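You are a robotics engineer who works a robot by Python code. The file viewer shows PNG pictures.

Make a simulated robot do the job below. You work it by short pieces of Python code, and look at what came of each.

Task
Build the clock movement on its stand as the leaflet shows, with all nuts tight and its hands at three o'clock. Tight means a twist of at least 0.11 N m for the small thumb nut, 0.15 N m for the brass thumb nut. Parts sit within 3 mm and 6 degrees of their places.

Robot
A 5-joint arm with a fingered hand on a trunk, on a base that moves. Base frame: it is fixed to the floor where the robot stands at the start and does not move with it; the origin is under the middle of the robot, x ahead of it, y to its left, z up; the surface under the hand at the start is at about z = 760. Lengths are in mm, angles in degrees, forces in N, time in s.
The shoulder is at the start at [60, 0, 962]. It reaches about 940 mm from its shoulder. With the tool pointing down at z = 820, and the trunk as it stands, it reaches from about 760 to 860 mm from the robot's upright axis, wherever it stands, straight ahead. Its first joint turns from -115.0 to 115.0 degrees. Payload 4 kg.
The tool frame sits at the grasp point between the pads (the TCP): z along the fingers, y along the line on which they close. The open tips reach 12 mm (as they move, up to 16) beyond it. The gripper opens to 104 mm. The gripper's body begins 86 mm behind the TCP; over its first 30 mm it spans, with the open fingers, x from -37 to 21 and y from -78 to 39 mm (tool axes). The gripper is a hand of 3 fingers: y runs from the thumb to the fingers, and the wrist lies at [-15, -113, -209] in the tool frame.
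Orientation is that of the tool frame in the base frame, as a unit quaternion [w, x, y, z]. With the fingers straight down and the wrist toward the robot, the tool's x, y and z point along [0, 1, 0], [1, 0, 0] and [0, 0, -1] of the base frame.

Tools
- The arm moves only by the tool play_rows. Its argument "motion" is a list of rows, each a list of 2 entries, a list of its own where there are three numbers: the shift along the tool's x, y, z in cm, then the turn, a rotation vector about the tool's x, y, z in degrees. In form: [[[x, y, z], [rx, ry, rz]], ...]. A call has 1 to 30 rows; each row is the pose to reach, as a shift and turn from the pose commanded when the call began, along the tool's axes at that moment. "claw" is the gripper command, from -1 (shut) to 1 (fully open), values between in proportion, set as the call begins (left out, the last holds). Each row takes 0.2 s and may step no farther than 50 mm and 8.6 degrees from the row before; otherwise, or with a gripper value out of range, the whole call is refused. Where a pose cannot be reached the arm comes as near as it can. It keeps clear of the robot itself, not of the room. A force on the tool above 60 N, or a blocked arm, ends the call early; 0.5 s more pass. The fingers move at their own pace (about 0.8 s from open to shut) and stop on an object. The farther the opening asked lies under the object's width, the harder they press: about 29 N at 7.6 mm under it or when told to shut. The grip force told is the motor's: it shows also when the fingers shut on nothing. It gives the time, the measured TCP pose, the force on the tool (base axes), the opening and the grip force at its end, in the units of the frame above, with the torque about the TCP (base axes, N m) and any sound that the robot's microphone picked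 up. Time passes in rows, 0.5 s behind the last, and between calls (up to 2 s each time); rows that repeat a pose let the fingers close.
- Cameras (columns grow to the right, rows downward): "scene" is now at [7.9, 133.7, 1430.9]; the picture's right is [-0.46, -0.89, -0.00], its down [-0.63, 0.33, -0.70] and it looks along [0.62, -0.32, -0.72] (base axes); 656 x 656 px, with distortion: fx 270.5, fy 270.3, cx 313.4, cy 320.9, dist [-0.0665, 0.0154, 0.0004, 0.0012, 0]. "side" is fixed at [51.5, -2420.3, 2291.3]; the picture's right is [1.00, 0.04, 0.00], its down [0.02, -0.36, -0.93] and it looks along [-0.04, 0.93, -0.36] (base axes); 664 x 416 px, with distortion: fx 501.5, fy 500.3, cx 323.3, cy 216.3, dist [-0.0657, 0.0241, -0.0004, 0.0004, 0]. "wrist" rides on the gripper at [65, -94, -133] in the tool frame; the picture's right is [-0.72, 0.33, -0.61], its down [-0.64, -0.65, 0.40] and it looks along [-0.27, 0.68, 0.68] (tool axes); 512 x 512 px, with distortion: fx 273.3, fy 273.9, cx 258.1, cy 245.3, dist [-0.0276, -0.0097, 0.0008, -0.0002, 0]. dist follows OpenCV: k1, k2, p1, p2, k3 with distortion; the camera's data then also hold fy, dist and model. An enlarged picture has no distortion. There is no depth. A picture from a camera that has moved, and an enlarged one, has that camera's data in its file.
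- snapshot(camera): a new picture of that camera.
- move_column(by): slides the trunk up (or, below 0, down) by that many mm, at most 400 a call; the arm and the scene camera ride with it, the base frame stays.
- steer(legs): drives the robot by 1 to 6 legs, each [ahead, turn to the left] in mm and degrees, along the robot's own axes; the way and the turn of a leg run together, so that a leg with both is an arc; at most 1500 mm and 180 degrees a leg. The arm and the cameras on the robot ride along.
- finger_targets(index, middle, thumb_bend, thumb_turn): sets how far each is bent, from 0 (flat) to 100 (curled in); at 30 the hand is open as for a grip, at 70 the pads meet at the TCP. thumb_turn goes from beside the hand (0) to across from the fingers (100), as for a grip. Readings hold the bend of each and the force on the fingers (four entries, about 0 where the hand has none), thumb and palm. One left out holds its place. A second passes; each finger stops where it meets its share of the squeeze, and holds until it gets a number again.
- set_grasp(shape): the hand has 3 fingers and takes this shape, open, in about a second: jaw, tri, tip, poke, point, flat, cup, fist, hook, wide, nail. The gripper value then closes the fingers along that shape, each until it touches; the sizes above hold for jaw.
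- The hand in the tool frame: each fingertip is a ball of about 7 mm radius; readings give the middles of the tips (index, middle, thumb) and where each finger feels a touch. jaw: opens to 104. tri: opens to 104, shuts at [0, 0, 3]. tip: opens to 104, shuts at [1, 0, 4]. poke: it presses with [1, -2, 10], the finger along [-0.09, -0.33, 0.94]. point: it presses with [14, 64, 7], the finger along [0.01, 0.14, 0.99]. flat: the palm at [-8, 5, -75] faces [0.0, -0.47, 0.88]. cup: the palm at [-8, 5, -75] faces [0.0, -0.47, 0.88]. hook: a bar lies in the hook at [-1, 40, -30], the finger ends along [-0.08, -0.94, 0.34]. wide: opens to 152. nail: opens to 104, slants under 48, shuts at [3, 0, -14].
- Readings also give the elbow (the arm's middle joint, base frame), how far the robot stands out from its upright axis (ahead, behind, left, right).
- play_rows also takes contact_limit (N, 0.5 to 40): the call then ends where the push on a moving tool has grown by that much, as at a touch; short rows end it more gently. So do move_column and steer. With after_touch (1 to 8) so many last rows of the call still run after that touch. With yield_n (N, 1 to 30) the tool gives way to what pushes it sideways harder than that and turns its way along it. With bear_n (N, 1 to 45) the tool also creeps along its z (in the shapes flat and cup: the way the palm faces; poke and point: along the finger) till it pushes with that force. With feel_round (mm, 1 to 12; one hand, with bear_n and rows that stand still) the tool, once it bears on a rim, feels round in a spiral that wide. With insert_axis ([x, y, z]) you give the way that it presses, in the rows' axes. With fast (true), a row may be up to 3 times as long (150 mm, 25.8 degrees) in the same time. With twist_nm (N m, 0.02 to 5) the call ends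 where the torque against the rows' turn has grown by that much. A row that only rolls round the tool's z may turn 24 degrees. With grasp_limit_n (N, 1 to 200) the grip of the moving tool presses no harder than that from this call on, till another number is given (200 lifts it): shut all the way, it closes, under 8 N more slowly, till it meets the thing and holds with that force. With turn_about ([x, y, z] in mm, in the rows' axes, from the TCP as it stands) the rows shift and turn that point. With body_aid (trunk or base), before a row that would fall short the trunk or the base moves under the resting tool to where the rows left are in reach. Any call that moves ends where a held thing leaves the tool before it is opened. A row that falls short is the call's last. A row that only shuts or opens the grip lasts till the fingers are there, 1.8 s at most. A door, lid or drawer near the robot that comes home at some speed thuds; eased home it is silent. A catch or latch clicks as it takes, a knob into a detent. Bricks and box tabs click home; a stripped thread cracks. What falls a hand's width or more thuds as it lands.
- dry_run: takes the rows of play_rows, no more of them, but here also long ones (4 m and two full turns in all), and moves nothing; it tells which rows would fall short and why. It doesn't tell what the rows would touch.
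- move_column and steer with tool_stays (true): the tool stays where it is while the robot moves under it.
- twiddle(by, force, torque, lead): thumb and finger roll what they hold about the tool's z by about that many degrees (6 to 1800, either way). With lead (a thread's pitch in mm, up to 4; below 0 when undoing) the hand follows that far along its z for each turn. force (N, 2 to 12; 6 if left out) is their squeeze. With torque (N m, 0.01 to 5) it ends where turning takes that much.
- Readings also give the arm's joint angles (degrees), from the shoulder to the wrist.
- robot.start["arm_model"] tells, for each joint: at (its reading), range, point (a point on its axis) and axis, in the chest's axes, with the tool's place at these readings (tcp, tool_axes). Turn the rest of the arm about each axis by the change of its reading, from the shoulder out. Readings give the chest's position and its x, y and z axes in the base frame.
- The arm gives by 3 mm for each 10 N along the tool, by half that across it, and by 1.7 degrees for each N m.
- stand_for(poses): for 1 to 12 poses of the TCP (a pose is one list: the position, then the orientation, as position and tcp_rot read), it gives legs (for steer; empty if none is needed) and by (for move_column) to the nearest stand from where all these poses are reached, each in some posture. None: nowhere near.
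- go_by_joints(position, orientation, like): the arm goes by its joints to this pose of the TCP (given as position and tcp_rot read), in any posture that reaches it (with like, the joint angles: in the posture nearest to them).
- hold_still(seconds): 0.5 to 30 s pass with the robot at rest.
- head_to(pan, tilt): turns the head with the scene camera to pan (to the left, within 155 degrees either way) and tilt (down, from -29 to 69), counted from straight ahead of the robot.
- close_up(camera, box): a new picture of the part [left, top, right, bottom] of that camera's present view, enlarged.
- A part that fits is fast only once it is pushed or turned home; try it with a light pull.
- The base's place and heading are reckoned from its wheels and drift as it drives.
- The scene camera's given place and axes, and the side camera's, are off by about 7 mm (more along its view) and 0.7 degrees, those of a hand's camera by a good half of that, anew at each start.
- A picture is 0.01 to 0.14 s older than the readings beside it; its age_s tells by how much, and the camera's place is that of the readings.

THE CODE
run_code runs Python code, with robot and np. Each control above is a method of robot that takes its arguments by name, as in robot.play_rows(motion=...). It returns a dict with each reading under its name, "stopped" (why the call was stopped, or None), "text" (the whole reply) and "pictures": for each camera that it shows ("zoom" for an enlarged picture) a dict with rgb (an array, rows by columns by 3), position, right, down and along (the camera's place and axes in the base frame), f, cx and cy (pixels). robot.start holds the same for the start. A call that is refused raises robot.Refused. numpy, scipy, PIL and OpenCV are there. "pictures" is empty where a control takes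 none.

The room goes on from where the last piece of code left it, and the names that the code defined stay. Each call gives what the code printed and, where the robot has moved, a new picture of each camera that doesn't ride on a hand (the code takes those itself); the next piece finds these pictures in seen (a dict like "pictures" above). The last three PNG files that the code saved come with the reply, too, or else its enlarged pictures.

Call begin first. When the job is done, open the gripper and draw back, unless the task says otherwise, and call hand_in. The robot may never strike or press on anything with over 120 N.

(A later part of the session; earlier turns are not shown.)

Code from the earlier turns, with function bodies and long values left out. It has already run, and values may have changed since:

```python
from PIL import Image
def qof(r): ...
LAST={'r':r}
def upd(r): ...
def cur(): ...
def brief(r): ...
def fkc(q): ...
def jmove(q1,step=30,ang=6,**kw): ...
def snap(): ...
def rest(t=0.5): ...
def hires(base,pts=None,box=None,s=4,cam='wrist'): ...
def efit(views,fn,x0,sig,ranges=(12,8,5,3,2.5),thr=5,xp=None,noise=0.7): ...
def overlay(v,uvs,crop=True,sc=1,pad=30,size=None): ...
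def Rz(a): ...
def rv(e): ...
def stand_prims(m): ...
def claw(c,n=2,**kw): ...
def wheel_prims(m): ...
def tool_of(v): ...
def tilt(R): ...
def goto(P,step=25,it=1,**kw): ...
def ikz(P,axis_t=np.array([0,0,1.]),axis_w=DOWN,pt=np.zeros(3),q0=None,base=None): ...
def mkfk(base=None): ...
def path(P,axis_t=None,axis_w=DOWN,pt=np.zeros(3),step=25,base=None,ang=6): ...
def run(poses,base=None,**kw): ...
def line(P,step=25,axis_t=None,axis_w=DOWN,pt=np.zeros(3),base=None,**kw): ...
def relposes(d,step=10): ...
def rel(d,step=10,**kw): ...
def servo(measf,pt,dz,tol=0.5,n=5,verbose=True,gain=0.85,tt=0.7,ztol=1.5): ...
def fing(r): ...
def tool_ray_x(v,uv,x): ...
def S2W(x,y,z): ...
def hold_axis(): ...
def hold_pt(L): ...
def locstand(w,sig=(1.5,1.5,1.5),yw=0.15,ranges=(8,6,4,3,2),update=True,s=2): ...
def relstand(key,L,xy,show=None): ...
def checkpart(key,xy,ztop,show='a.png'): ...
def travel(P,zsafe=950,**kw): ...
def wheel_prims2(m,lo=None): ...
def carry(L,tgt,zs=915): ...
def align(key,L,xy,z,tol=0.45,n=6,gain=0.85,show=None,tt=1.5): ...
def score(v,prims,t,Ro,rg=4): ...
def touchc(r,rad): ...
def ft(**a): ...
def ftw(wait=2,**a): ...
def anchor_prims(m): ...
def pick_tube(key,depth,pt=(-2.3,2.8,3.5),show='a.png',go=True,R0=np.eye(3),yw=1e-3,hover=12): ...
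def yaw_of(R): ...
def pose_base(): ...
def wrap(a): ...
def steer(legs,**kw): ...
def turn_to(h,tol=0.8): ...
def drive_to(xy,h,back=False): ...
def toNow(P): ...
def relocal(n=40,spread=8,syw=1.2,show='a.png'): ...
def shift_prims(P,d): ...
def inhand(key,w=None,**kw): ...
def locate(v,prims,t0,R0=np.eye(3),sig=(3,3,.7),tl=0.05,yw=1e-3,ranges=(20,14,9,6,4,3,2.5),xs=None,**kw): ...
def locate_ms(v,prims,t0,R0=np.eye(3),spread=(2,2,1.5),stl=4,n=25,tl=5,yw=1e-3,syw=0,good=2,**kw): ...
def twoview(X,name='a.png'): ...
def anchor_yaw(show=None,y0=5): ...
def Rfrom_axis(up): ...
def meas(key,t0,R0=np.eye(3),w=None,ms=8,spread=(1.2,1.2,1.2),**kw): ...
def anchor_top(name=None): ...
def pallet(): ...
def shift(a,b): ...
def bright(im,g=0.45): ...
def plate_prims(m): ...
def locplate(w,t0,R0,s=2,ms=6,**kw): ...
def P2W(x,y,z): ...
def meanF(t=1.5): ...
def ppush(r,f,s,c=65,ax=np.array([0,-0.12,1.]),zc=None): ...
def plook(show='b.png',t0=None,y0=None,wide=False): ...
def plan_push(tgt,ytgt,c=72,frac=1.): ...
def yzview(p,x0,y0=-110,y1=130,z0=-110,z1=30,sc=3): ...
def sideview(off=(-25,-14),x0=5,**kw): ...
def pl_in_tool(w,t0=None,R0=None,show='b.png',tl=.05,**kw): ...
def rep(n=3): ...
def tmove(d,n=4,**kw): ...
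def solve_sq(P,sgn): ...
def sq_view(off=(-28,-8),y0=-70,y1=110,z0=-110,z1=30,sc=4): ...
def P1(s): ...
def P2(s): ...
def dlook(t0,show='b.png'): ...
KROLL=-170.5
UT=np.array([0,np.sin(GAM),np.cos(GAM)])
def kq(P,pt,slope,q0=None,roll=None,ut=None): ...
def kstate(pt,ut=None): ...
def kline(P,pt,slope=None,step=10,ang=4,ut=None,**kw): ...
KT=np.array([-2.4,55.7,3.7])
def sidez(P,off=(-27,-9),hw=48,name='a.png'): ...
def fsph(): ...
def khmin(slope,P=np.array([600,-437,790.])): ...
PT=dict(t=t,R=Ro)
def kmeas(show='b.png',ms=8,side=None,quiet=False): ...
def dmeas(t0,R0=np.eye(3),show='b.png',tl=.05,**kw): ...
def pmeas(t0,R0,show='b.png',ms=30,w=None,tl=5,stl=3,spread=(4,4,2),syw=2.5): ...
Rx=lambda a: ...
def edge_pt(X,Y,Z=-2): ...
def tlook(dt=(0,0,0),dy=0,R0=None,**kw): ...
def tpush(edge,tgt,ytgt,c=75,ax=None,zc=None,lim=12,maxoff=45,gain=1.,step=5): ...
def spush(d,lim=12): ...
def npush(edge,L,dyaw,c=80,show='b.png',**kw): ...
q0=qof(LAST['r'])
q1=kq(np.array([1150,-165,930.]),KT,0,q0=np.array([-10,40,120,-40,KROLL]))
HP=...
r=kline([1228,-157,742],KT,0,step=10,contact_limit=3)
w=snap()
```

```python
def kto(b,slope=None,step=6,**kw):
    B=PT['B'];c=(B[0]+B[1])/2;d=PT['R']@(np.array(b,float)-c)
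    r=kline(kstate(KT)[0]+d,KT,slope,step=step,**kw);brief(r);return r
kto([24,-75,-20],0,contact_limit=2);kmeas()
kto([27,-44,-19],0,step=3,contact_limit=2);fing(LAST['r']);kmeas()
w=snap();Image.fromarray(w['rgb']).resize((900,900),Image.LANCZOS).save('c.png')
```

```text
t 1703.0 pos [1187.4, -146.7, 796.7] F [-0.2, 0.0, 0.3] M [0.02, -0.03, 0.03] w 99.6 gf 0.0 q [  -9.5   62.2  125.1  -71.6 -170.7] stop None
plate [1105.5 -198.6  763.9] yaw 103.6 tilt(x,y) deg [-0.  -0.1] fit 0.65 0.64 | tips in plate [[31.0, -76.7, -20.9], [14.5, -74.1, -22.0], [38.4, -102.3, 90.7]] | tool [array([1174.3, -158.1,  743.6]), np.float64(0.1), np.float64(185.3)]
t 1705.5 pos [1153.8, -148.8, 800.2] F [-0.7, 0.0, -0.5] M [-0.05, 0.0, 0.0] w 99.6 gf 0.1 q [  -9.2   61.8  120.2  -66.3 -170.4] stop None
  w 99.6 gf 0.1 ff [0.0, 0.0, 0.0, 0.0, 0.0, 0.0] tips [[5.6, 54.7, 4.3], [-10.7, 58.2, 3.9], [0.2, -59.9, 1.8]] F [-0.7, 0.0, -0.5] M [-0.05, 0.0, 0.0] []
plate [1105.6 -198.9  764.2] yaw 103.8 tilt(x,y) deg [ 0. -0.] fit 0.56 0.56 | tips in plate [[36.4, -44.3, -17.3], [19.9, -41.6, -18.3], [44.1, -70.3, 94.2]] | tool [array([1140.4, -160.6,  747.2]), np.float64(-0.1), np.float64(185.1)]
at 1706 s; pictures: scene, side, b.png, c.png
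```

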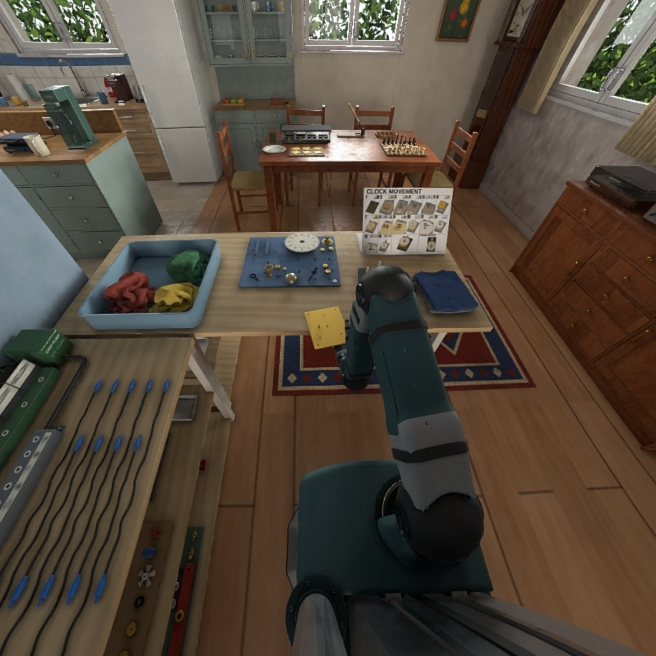

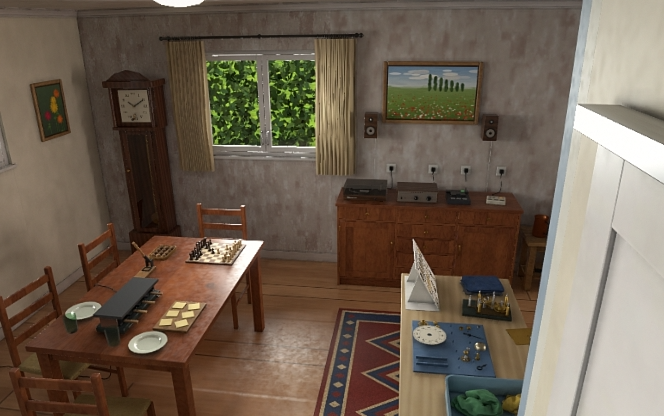

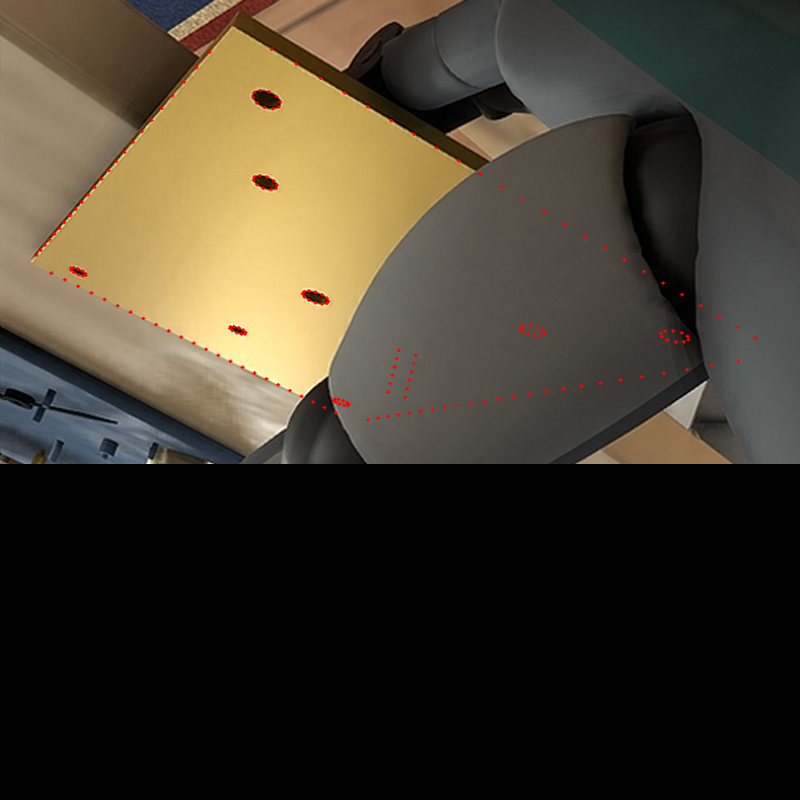

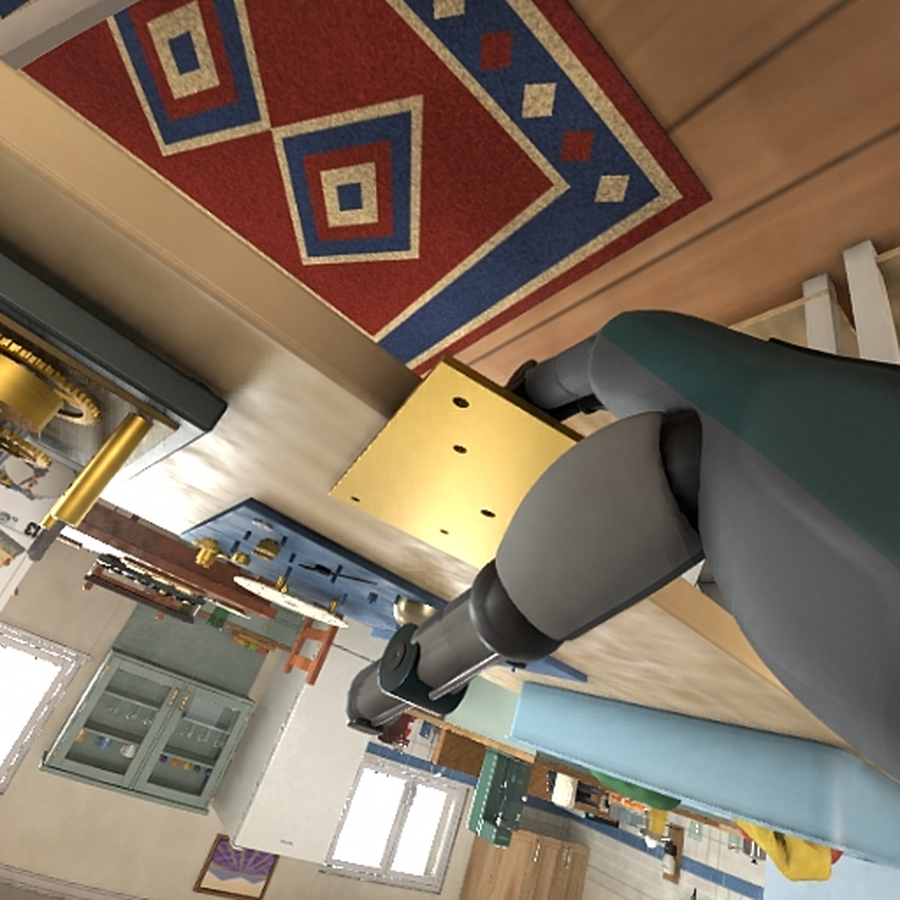

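```python
kto([27,-40,-17.5],0,step=1.5,contact_limit=2);fing(LAST['r'])
F0=np.array(rest(3)['ft_force']);print(F0)
P=kstate(KT)[0]
r=kline(P+[0,0,9],KT,0,step=1,contact_limit=2.5);brief(r);fing(r)
r=rest(3);fing(r);kmeas()
```

```text
t 1706.5 pos [1151.4, -150.9, 800.7] F [-0.9, 0.3, 0.9] M [0.0, 0.02, -0.01] w 99.6 gf 0.1 q [  -9.4   61.8  119.7  -65.9 -170.3] stop None
  w 99.6 gf 0.1 ff [0.0, 0.0, 0.0, 0.0, 0.1, 0.0] tips [[5.6, 54.7, 4.3], [-10.7, 58.2, 3.9], [0.2, -59.9, 1.8]] F [-0.9, 0.3, 0.9] M [0.0, 0.02, -0.01] []
[-0.2 -0.7  0.3]
STOP: stopped in row 6: the force on the tool changed by as much as was asked; the commanded pose now lies on the row's line, as far along as the tool got
t 1711.2 pos [1152.3, -151.3, 803.4] F [-1.1, -0.2, -4.9] M [-0.03, 0.14, -0.04] w 93.1 gf 2.7 q [  -9.3   61.3  120.1  -65.9 -170.3] stop stopped in row 6: the force on the tool changed by as much as was asked; the commanded pose now lies on the row's line, as far along as the tool got
  w 93.1 gf 2.7 ff [4.4, 0.0, 0.0, 0.0, 0.1, 0.0] tips [[4.2, 48.0, 5.3], [-10.7, 58.2, 3.9], [0.2, -59.9, 1.8]] F [-1.1, -0.2, -4.9] M [-0.03, 0.14, -0.04] [('touch', [[6.1, 29.5, -37.2], None, None])]
  w 113.9 gf 0.1 ff [0.1, 0.1, 0.0, 0.0, 0.1, 0.0] tips [[3.0, 68.8, -2.4], [-10.7, 58.2, 3.9], [0.0, -60.1, 0.3]] F [0.2, -0.1, 0.7] M [0.02, -0.04, 0.01] []
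plate [1106.2 -199.8  763.2] yaw 103.9 tilt(x,y) deg [ 0.  -0.1] fit 0.59 0.58 | tips in plate [[28.8, -44.0, -27.3], [17.8, -38.1, -13.8], [41.8, -68.4, 98.6]] | tool [array([1138.9, -164.6,  750.9]), np.float64(0.0), np.float64(185.1)]
at 1714 s; pictures: scene, side, b.png
```

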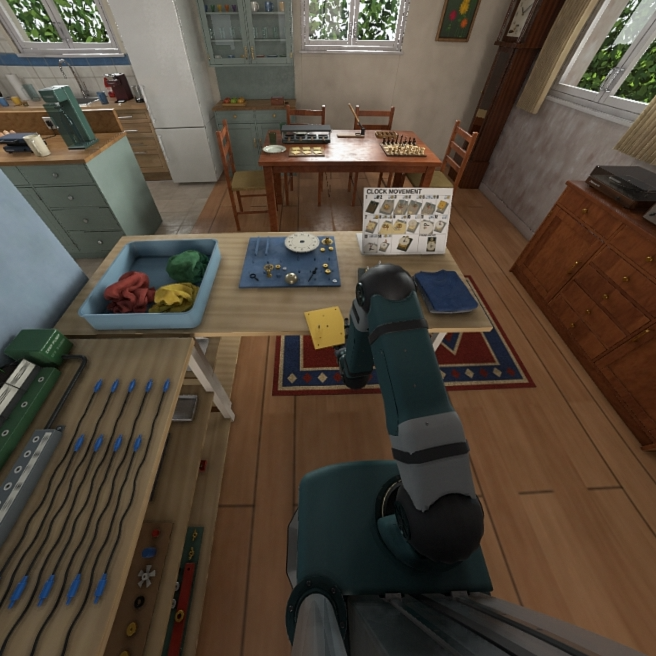

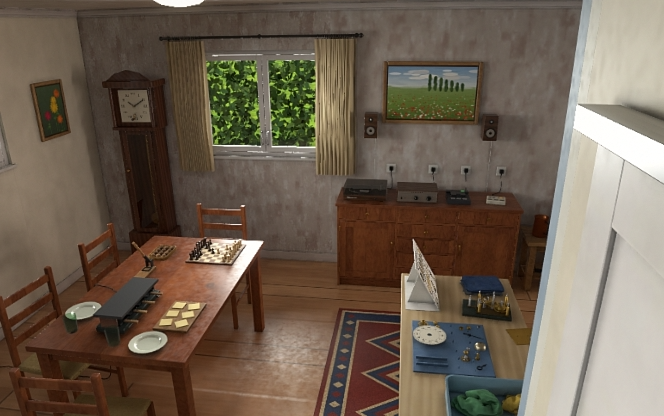

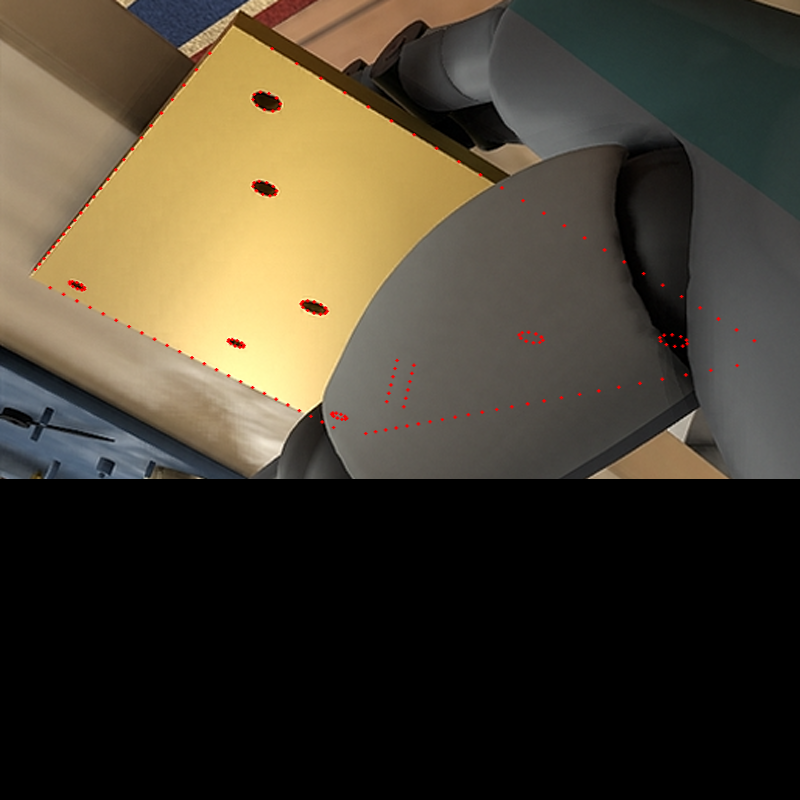

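```python
for i in range(6):
    r=rest(1);print(r['clock'],r['bend'],end='');fing(r)
w=snap();v=hires(w,[kstate(KT)[0]+[a,b,c] for a in (-10,80) for b in (-30,40) for c in (-30,40)],s=3);Image.fromarray(v['rgb']).save('c.png')
```

```text
1715.2 [24.0, 31.0, 34.0, 97.0]  w 114.0 gf 0.0 ff [0.0, 0.1, 0.1, 0.0, 0.0, 0.0] tips [[3.0, 68.8, -2.4], [-10.7, 58.2, 3.9], [0.0, -60.1, 0.3]] F [-0.5, -0.4, 0.8] M [-0.03, -0.01, 0.0] []
1716.2 [24.0, 31.0, 34.0, 97.0]  w 114.0 gf 0.0 ff [0.1, 0.0, 0.0, 0.0, 0.0, 0.0] tips [[3.0, 68.8, -2.4], [-10.7, 58.2, 3.9], [0.0, -60.1, 0.3]] F [0.7, 0.5, -1.2] M [-0.03, 0.0, 0.02] []
1717.2 [24.0, 31.0, 34.0, 97.0]  w 114.0 gf 0.0 ff [0.0, 0.1, 0.0, 0.1, 0.1, 0.0] tips [[3.0, 68.8, -2.4], [-10.7, 58.2, 3.9], [0.0, -60.1, 0.3]] F [0.1, 0.7, 0.3] M [0.01, 0.0, -0.04] []
1718.2 [24.0, 31.0, 34.0, 97.0]  w 114.0 gf 0.0 ff [0.1, 0.1, 0.0, 0.1, 0.0, 0.0] tips [[3.0, 68.8, -2.4], [-10.7, 58.2, 3.9], [0.0, -60.1, 0.3]] F [-0.7, 0.0, -0.1] M [0.02, 0.02, -0.04] []
1719.2 [24.0, 31.0, 34.0, 97.0]  w 114.0 gf 0.0 ff [0.0, 0.0, 0.0, 0.0, 0.0, 0.0] tips [[3.0, 68.8, -2.4], [-10.7, 58.2, 3.9], [0.0, -60.1, 0.3]] F [-0.1, 0.4, -0.7] M [0.01, 0.01, -0.02] []
1720.2 [24.0, 31.0, 34.0, 97.0]  w 114.0 gf 0.2 ff [0.1, 0.0, 0.0, 0.0, 0.1, 0.0] tips [[3.0, 68.8, -2.4], [-10.7, 58.2, 3.9], [0.0, -60.1, 0.3]] F [0.3, -0.4, 0.2] M [0.01, -0.05, 0.0] []
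at 1720 s; pictures: scene, side, c.png
```

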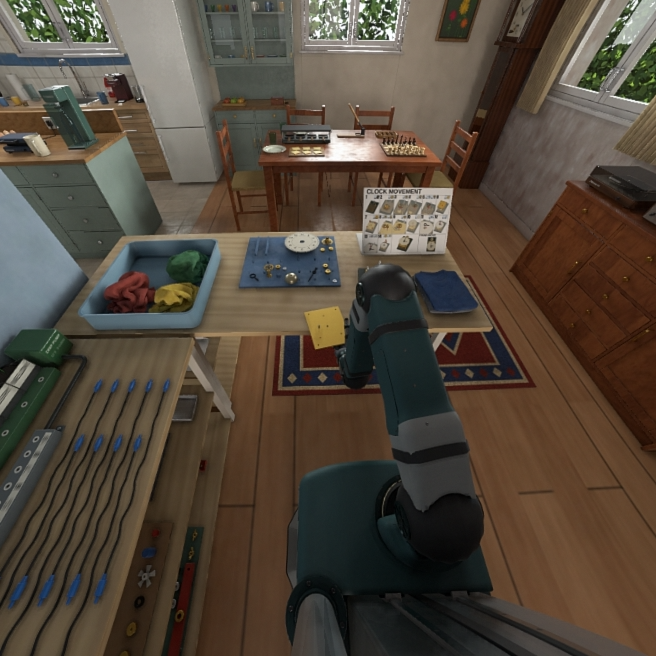

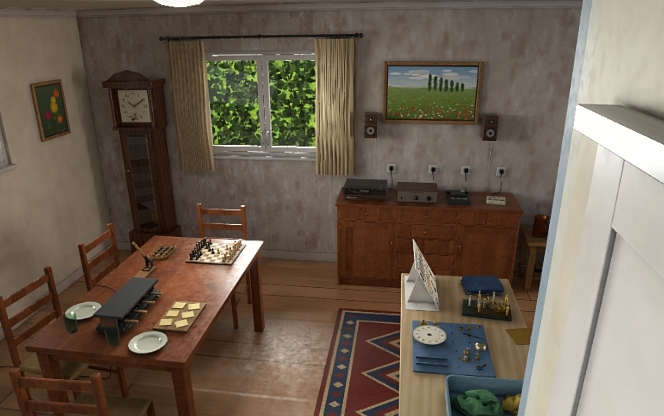

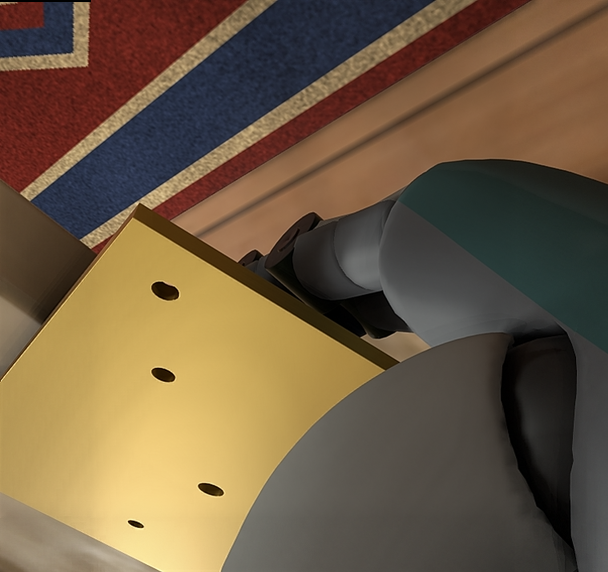

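```python
P=kstate(KT)[0];kline(P+[0,0,-5],KT,-5,step=3)
ftw(1,index=26,middle=24);ftw(1,index=33,middle=31)
kmeas(show=None)
for i in range(9):
    r=kline(kstate(KT)[0]+[0,0,1.5],KT,-5,step=1.5);r=rest(.6)
    print(kstate(KT)[0].round(1),r['bend'],end='');fing(r)
    if r['ft_force'][2]<-4.5: break
for i in range(4):
    r=rest(.6);print(r['bend'],end='');fing(r)
kmeas()
```

```text
{'index': 26, 'middle': 24} [28.0, 24.0, 27.0, 97.0] [[6.8, 60.1, 2.4], [-10.5, 68.9, 2.0], [0.4, -59.2, 2.0]] d_i 119.5 d_m 128.6
{'index': 33, 'middle': 31} [32.0, 31.0, 34.0, 97.0] [[6.0, 54.9, 3.9], [-10.9, 57.7, 4.5], [0.4, -59.2, 2.0]] d_i 114.3 d_m 117.5
plate [1106.  -198.8  763.3] yaw 103.9 tilt(x,y) deg [-0.1 -0. ] fit 0.58 0.57 | tips in plate [[35.0, -41.4, -18.6], [18.2, -37.7, -18.5], [41.6, -75.6, 90.2]] | tool [array([1138.6, -163.1,  745.8]), np.float64(-4.8), np.float64(185.2)]
[1138.9 -163.3  748.6] [33.0, 31.0, 34.0, 97.0]  w 99.5 gf 0.0 ff [0.1, 0.0, 0.1, 0.0, 0.0, 0.0] tips [[6.0, 54.9, 3.9], [-10.9, 57.7, 4.5], [0.4, -59.2, 2.0]] F [0.1, -0.1, 0.0] M [0.01, 0.0, 0.01] []
[1138.8 -164.3  749.9] [33.0, 31.0, 34.0, 97.0]  w 99.5 gf 0.0 ff [0.0, 0.0, 0.1, 0.1, 0.0, 0.0] tips [[6.0, 54.9, 3.9], [-10.9, 57.7, 4.5], [0.4, -59.2, 2.0]] F [-0.5, -0.2, -0.2] M [0.0, -0.02, 0.01] []
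[1137.9 -163.1  751. ] [33.0, 31.0, 34.0, 97.0]  w 99.5 gf 0.1 ff [0.0, 0.0, 0.0, 0.1, 0.0, 0.0] tips [[6.0, 54.9, 3.9], [-10.9, 57.7, 4.5], [0.4, -59.2, 2.0]] F [-0.4, -0.1, 0.9] M [0.01, -0.03, 0.0] []
[1138.1 -162.4  752. ] [31.0, 31.0, 34.0, 97.0]  w 102.5 gf 0.0 ff [0.0, 0.0, 0.0, 0.1, 0.1, 0.0] tips [[6.4, 58.2, 3.0], [-10.9, 57.7, 4.5], [0.4, -59.2, 2.0]] F [1.3, -0.1, 0.4] M [0.01, 0.01, 0.0] []
[1138.7 -163.3  753.1] [33.0, 31.0, 34.0, 97.0]  w 100.3 gf 0.1 ff [0.0, 0.1, 0.0, 0.0, 0.0, 0.0] tips [[5.9, 56.0, 4.4], [-10.9, 57.7, 4.5], [0.5, -60.4, 2.8]] F [0.5, -1.1, 0.3] M [0.01, -0.01, 0.0] []
[1139.1 -163.5  753.2] [34.0, 31.0, 34.0, 97.0]  w 98.5 gf 2.2 ff [4.4, 0.4, 0.0, 0.1, 0.1, 0.0] tips [[5.5, 54.3, 4.5], [-10.9, 57.7, 4.5], [0.2, -59.4, 1.0]] F [-0.4, -0.3, -4.6] M [0.0, 0.02, -0.01] [('touch', [[7.2, 34.8, -41.2], [-12.0, 50.6, 5.7], None])]
[33.0, 31.0, 34.0, 97.0]  w 100.2 gf 2.4 ff [3.3, 0.4, 0.0, 0.1, 0.0, 0.0] tips [[6.0, 55.9, 3.8], [-10.9, 57.7, 4.5], [0.2, -59.4, 1.0]] F [0.0, 0.1, -3.1] M [-0.03, 0.1, -0.03] [('touch', [[8.1, 35.0, -41.0], [-12.6, 52.4, 5.9], None])]
[33.0, 31.0, 34.0, 97.0]  w 99.6 gf 2.4 ff [4.2, 0.0, 0.0, 0.0, 0.0, 0.0] tips [[6.0, 54.4, 4.1], [-10.9, 57.7, 4.5], [0.2, -59.4, 1.0]] F [-0.3, -0.9, -4.2] M [0.01, 0.12, -0.03] [('touch', [[7.8, 34.3, -38.6], None, None])]
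[28.0, 31.0, 34.0, 97.0]  w 104.8 gf 1.1 ff [1.7, 0.5, 0.0, 0.0, 0.0, 0.1] tips [[6.9, 60.8, 2.2], [-10.9, 57.7, 4.5], [0.2, -59.4, 1.0]] F [-0.3, 0.0, -1.5] M [0.02, 0.0, -0.01] [('touch', [[7.9, 35.0, -41.5], [-11.7, 52.4, 6.2], None])]
[26.0, 31.0, 34.0, 97.0]  w 108.0 gf 0.5 ff [0.6, 0.5, 0.0, 0.1, 0.1, 0.0] tips [[7.4, 63.4, 1.2], [-10.9, 57.7, 4.5], [-0.2, -59.7, 2.5]] F [-0.7, 0.3, -0.8] M [0.01, 0.0, -0.01] [('touch', [[7.5, 35.7, -41.4], [-12.6, 52.0, 6.0], None])]
plate [1106.8 -198.2  763.5] yaw 103.8 tilt(x,y) deg [-0. -0.] fit 0.57 0.56 | tips in plate [[34.3, -41.3, -19.3], [17.6, -37.4, -10.2], [40.5, -75.5, 99.1]] | tool [array([1139. , -163.5,  753.9]), np.float64(-5.1), np.float64(185.4)]
at 1734 s; pictures: scene, side, b.png
```

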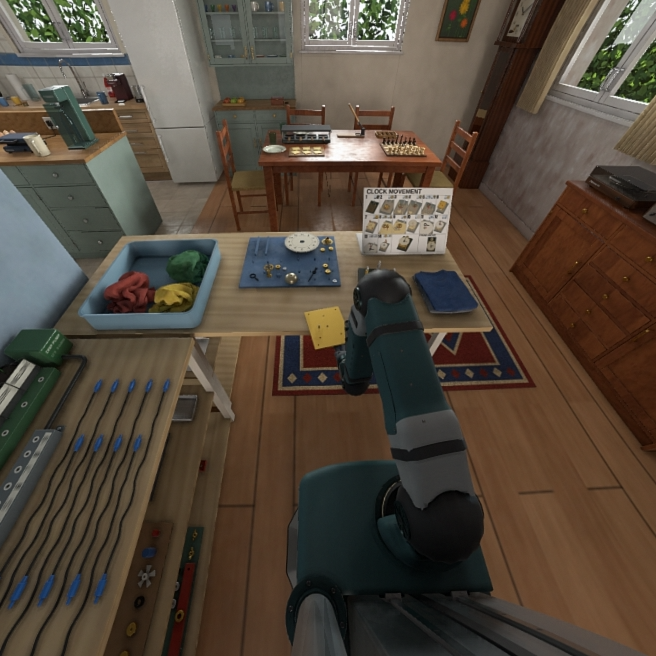

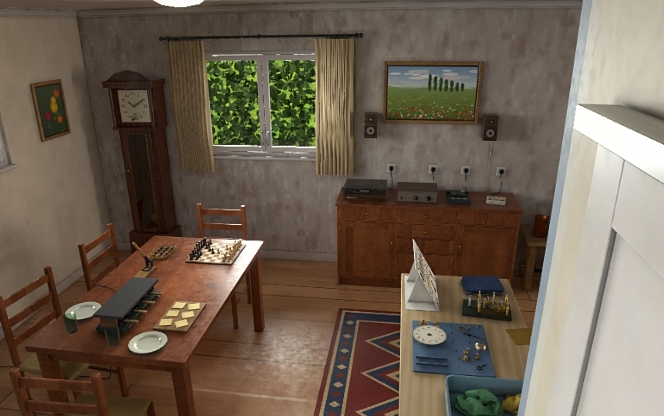

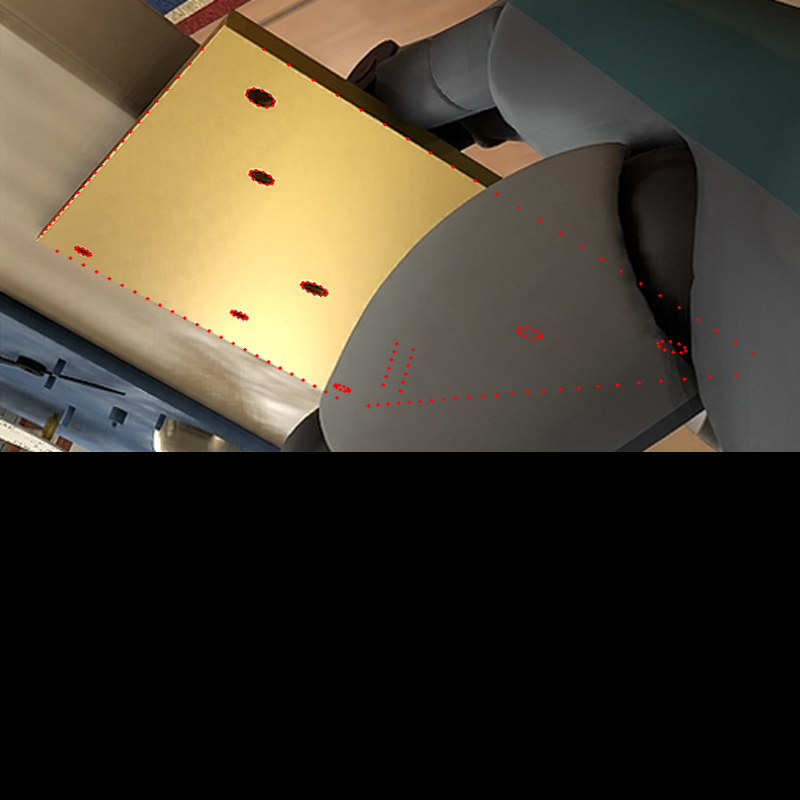

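```python
def flog(n=10,t=.5):
    for i in range(n):
        r=rest(t);T=r['fingertips'];print(r['clock'],r['bend'],T[0],T[1],T[2],'ff',[r['finger forces'][k] for k in (0,1,4,5)],'Fz',r['ft_force'][2],'touch',r.get('touch'))
flog(6)
kline(kstate(KT)[0]+[0,0,3],KT,-5,step=1.5);print(kstate(KT))
flog(14)
```

```text
1734.9 [25.0, 31.0, 34.0, 97.0] [6.3, 63.3, -0.2] [-10.9, 57.7, 4.5] [-0.1, -59.8, 1.2] ff [0.1, 0.7, 0.1, 0.0] Fz -1.0 touch [None, [-13.1, 52.1, 7.0], None]
1735.4 [25.0, 31.0, 34.0, 97.0] [5.3, 64.7, -0.4] [-12.0, 58.1, 3.0] [-0.1, -59.8, 1.2] ff [0.1, 0.8, 0.0, 0.0] Fz -0.5 touch [None, [-13.0, 52.5, 4.9], None]
1735.9 [25.0, 31.0, 34.0, 97.0] [5.3, 64.7, -0.4] [-9.5, 57.6, 3.6] [-0.1, -59.8, 1.2] ff [0.0, 0.8, 0.1, 0.1] Fz -1.1 touch [None, [-9.8, 52.0, 6.2], None]
1736.4 [25.0, 30.0, 34.0, 97.0] [5.3, 64.7, -0.4] [-16.6, 57.7, 4.1] [-0.1, -59.8, 1.2] ff [0.0, 1.0, 0.0, 0.0] Fz -0.4 touch [None, [-16.5, 52.3, 4.4], None]
1736.9 [25.0, 32.0, 34.0, 97.0] [6.8, 65.6, -0.2] [-4.0, 57.4, 2.4] [-0.1, -59.8, 1.2] ff [0.0, 0.0, 0.0, 0.0] Fz 0.7 touch None
1737.4 [25.0, 30.0, 34.0, 97.0] [6.8, 65.6, -0.2] [-17.4, 59.2, 2.0] [-0.7, -58.9, 2.4] ff [0.0, 0.8, 0.0, 0.0] Fz -0.9 touch [None, [-17.6, 53.2, 5.0], None]
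(array([1137.9 , -163.07,  755.41]), np.float64(-4.818287234068537), np.float64(185.29560303919376))
1738.8 [24.0, 30.0, 34.0, 97.0] [6.4, 65.6, 0.6] [-17.3, 59.6, 1.5] [-0.2, -59.7, 0.9] ff [1.6, 3.3, 0.0, 0.0] Fz -4.2 touch [[7.1, 36.8, -43.3], [-17.4, 54.0, 2.5], None]
1739.4 [24.0, 30.0, 34.0, 97.0] [7.5, 67.1, -1.4] [-4.5, 57.5, 5.9] [0.3, -59.2, 1.6] ff [0.1, 5.3, 0.1, 0.1] Fz -5.3 touch [None, [-4.8, 53.6, 6.4], None]
1739.9 [21.0, 29.0, 34.0, 97.0] [7.0, 70.8, -2.9] [-17.4, 61.1, 1.0] [0.0, -60.3, 0.9] ff [0.0, 2.3, 0.1, 0.0] Fz -1.9 touch [None, [-18.7, 54.8, 3.2], None]
1740.4 [21.0, 30.0, 34.0, 97.0] [7.0, 70.8, -2.9] [-7.6, 58.7, 6.5] [0.0, -60.3, 0.9] ff [0.0, 3.8, 0.0, 0.0] Fz -4.0 touch [None, [-6.9, 54.1, 7.1], None]
1741.0 [21.0, 29.0, 28.0, 97.0] [7.0, 70.8, -2.9] [-13.6, 60.3, 2.5] [-0.2, -59.2, 2.1] ff [0.1, 1.2, 0.0, 0.1] Fz -1.8 touch [None, [-15.5, 56.0, 4.7], None]
1741.5 [21.0, 31.0, 34.0, 97.0] [7.0, 70.8, -2.9] [-10.1, 59.7, 2.8] [0.3, -60.6, 1.9] ff [0.1, 3.9, 0.0, 0.0] Fz -4.6 touch [None, [-11.0, 54.4, 5.3], None]
1742.1 [21.0, 30.0, 28.0, 97.0] [6.3, 70.5, -2.5] [-10.4, 59.3, 4.9] [0.3, -59.0, 2.8] ff [0.1, 4.6, 0.1, 0.0] Fz -4.6 touch [None, [-11.0, 54.1, 6.2], None]
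1742.6 [21.0, 30.0, 25.0, 97.0] [6.3, 70.5, -2.5] [-14.7, 58.6, 0.8] [0.1, -60.0, 1.0] ff [0.1, 3.2, 0.1, 0.0] Fz -3.2 touch [None, [-15.5, 54.6, 2.9], None]
1743.1 [21.0, 30.0, 26.0, 97.0] [8.0, 69.8, -1.5] [-4.7, 58.3, 6.1] [-0.3, -59.6, 2.1] ff [0.0, 5.4, 0.0, 0.0] Fz -5.3 touch [None, [-5.3, 53.1, 8.1], None]
1743.7 [21.0, 29.0, 26.0, 97.0] [6.7, 69.6, -3.0] [-18.5, 61.1, 1.1] [0.5, -59.9, -0.1] ff [0.0, 1.5, 0.0, 0.0] Fz -1.3 touch [None, [-20.2, 56.1, 2.8], None]
1744.2 [21.0, 30.0, 25.0, 97.0] [7.6, 70.3, -2.1] [-4.3, 58.0, 6.0] [0.0, -60.8, 2.1] ff [0.0, 4.1, 0.1, 0.0] Fz -4.0 touch [None, [-4.5, 54.0, 7.7], None]
1744.8 [21.0, 29.0, 28.0, 97.0] [7.4, 69.5, -3.5] [-16.7, 61.6, 1.5] [-0.3, -58.4, 1.5] ff [0.0, 0.9, 0.0, 0.1] Fz -0.8 touch [None, [-17.8, 56.6, 4.2], None]
1745.3 [21.0, 31.0, 34.0, 97.0] [7.4, 69.5, -3.5] [-8.7, 57.9, 4.2] [0.5, -60.3, 1.0] ff [0.1, 4.0, 0.1, 0.0] Fz -4.3 touch [None, [-9.4, 53.1, 5.2], None]
1745.8 [21.0, 30.0, 28.0, 97.0] [7.4, 69.5, -3.5] [-11.6, 59.9, 5.4] [0.3, -59.4, 1.4] ff [0.0, 3.1, 0.0, 0.0] Fz -3.2 touch [None, [-13.0, 55.7, 6.2], None]
at 1746 s; pictures: scene, side
```

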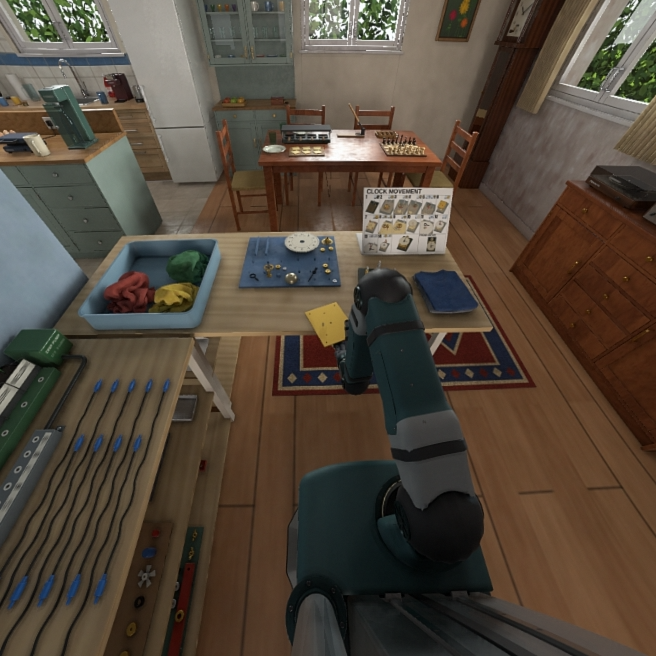

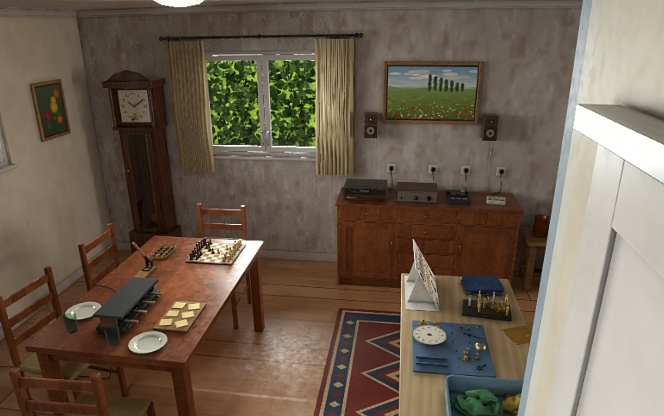

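```python
w=snap();s=robot.snapshot(camera='scene')['pictures']['scene']
Image.fromarray(w['rgb']).resize((900,900),Image.LANCZOS).save('c.png')
best=None
for dy in (0,6,12,18):
    t,Ro,info,v=locplate(w,PT['t'],Rz(dy)@PT['R'],ms=30,good=.5,tl=3,stl=.5,syw=3,spread=(10,10,1),sig=(20,20,3),yw=8,ranges=(24,16,10,6,4,2))
    print(dy,t.round(1),yaw_of(Ro),info['score'])
    if best is None or info['score']>best[2]['score']: best=(t,Ro,info,v)
t,Ro,info,v=best;Image.fromarray(overlay(v,info['uv'],size=800)).save('b.png')
if info['score']>.45 and t[0]<1110:
    PT.update(t=t,R=Ro);r=kline(kstate(KT)[0]+[0,0,-10],KT,-5,step=2.5);brief(r);fing(r);kmeas()
```

```text
0 [1089.2 -184.7  763.9] 114.0666991868365 0.65
6 [1089.2 -184.7  763.9] 114.10209591699928 0.65
12 [1089.2 -184.7  763.9] 114.11414486324477 0.61
18 [1089.2 -184.7  764. ] 114.0899548877656 0.65
t 1747.2 pos [1157.1, -151.1, 800.0] F [0.2, 0.6, 0.5] M [-0.01, -0.02, 0.0] w 115.1 gf 0.1 q [  -9.4   65.3  119.   -73.7 -170.6] stop None
  w 115.1 gf 0.1 ff [0.0, 0.1, 0.0, 0.0, 0.0, 0.1] tips [[7.4, 69.5, -3.5], [-13.5, 60.8, 1.9], [0.3, -59.4, 1.4]] F [0.2, 0.6, 0.5] M [-0.01, -0.02, 0.0] []
plate [1090.5 -185.4  763.9] yaw 113.6 tilt(x,y) deg [-0.  -0.1] fit 0.66 0.61 | tips in plate [[6.8, -59.0, -32.3], [-10.6, -50.6, -19.3], [9.3, -92.4, 92.5]] | tool [array([1139.3, -163.5,  748.5]), np.float64(-5.1), np.float64(185.4)]
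at 1747 s; pictures: scene, side, c.png, b.png
```

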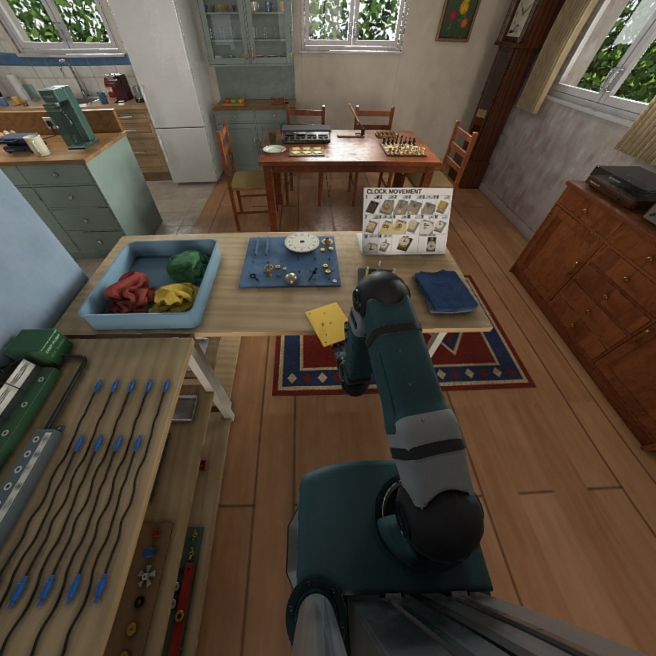

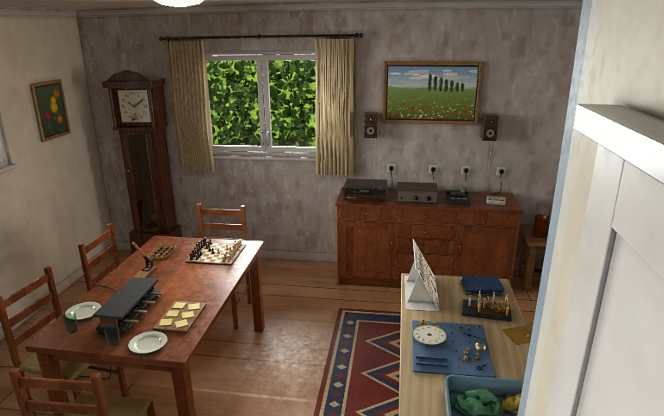

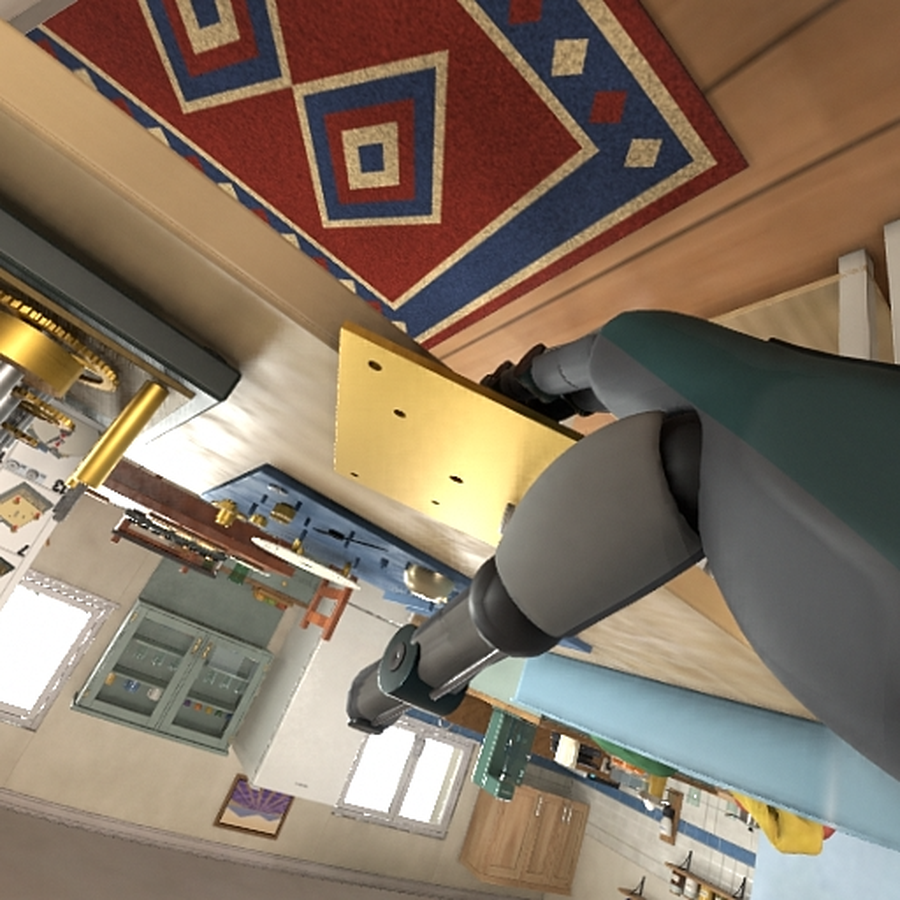

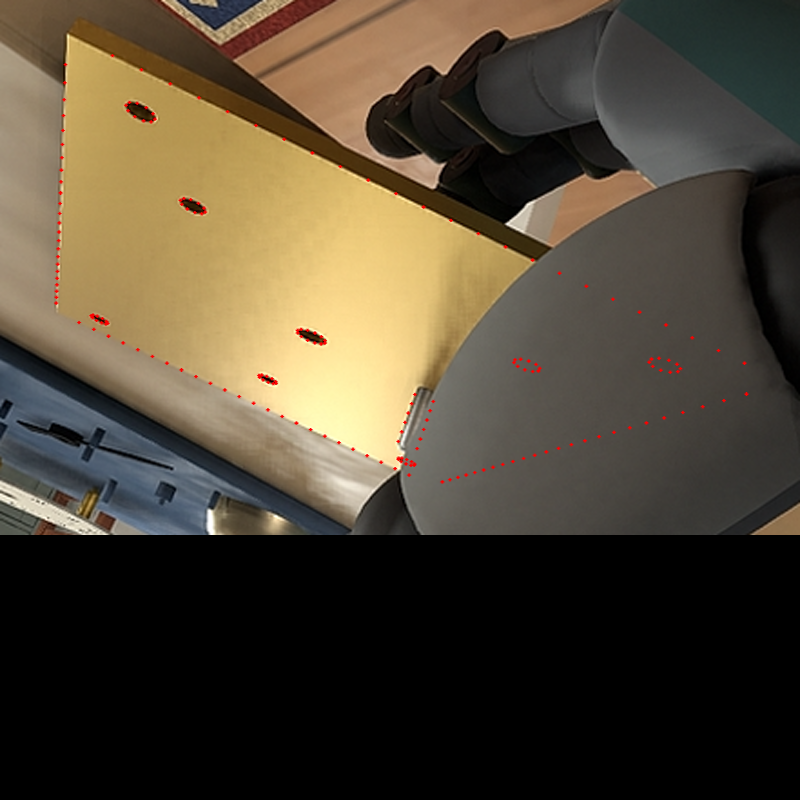

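```python
P=kstate(KT)[0];kline(P+[0,0,-4],KT,-5,step=4);kline([1250,-152,742],KT,0,step=10,contact_limit=3)
r=kline([1290,-145,760],KT,0,step=15);brief(r)
ims=[]
for sh in ['flat','cup','hook','jaw']:
    r=upd(robot.set_grasp(shape=sh));print(sh,r['bend'],r['fingertips'],r['grip_width'])
    ims.append(snap()['rgb'])
    for c in (0,-1):
        r=claw(c,5);print('   ',c,r['bend'],r['fingertips'],r['grip_width'],r['grip_force'],r['finger forces'])
        ims.append(snap()['rgb'])
    claw(1,4)
Image.fromarray(np.vstack([np.hstack(ims[i*3:i*3+3]) for i in range(4)])).resize((1152,1536)).save('a.png')
```

```text
t 1753.7 pos [1304.7, -132.3, 813.9] F [-0.1, -0.1, 0.2] M [0.0, -0.04, 0.0] w 115.4 gf 0.1 q [ -10.3   63.2  144.   -91.2 -170.4] stop None
flat [0.0, 2.0, 32.0, 11.0] [[11.1, 95.7, -23.4], [-10.9, 103.2, -15.9], [49.0, 50.7, -45.2]] 0.0
    0 [2.0, 0.0, 70.0, 0.0] [[13.0, 92.5, -19.6], [-10.6, 106.0, -20.2], [40.5, 56.7, -47.2]] 0.0 0.1 [0.0, 0.1, 0.0, 0.0, 0.0, 0.1]
    -1 [2.0, 0.0, 70.0, 0.0] [[13.0, 92.5, -19.6], [-10.6, 106.0, -20.2], [40.5, 56.7, -47.2]] 0.0 0.0 [0.0, 0.1, 0.0, 0.0, 0.1, 0.0]
cup [0.0, 0.0, 70.0, 8.0] [[19.3, 98.7, -27.3], [-10.0, 107.1, -18.9], [52.1, 42.9, -35.8]] 58.7
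    0 [11.0, 9.0, 77.0, 25.0] [[17.6, 84.4, -13.6], [-9.8, 94.2, -8.0], [54.1, 40.9, -35.8]] 29.2 0.2 [0.0, 0.0, 0.0, 0.0, 0.1, 0.0]
    -1 [70.0, 61.0, 78.0, 24.0] [[8.0, 15.8, -3.8], [-10.0, 19.5, 4.0], [54.1, 40.9, -35.8]] 0.0 18.4 [0.0, 0.1, 0.1, 0.0, 0.0, 0.0]
hook [56.0, 49.0, 33.0, 12.0] [[7.9, 35.5, -15.1], [-9.6, 40.0, -7.9], [47.9, 51.1, -42.2]] 40.2
    0 [81.0, 78.0, 76.0, 13.0] [[7.2, 11.1, -32.8], [-10.1, 11.7, -28.0], [48.7, 48.9, -42.0]] 20.0 0.0 [0.0, 0.0, 0.0, 0.0, 0.0, 0.0]
    -1 [100.0, 100.0, 80.0, 13.0] [[7.9, 1.3, -63.8], [-10.2, 0.5, -61.0], [39.1, 53.0, -43.1]] 0.2 28.8 [0.0, 0.1, 0.0, 0.0, 0.1, 0.0]
jaw [33.0, 33.0, 33.0, 93.0] [[5.4, 55.3, 3.4], [-11.0, 54.6, 3.2], [6.6, -51.6, 4.0]] 93.9
    0 [50.0, 50.0, 51.0, 100.0] [[6.8, 32.9, 3.4], [-11.5, 33.6, 4.1], [0.4, -33.4, 2.8]] 50.9 0.0 [0.0, 0.0, 0.0, 0.0, 0.0, 0.0]
    -1 [71.0, 72.0, 70.0, 100.0] [[6.8, 5.0, 3.2], [-12.1, 0.5, 3.0], [-1.8, 1.7, 1.3]] 0.0 28.8 [0.0, 0.0, 0.0, 0.0, 0.0, 0.0]
at 1795 s; pictures: scene, side, a.png
```

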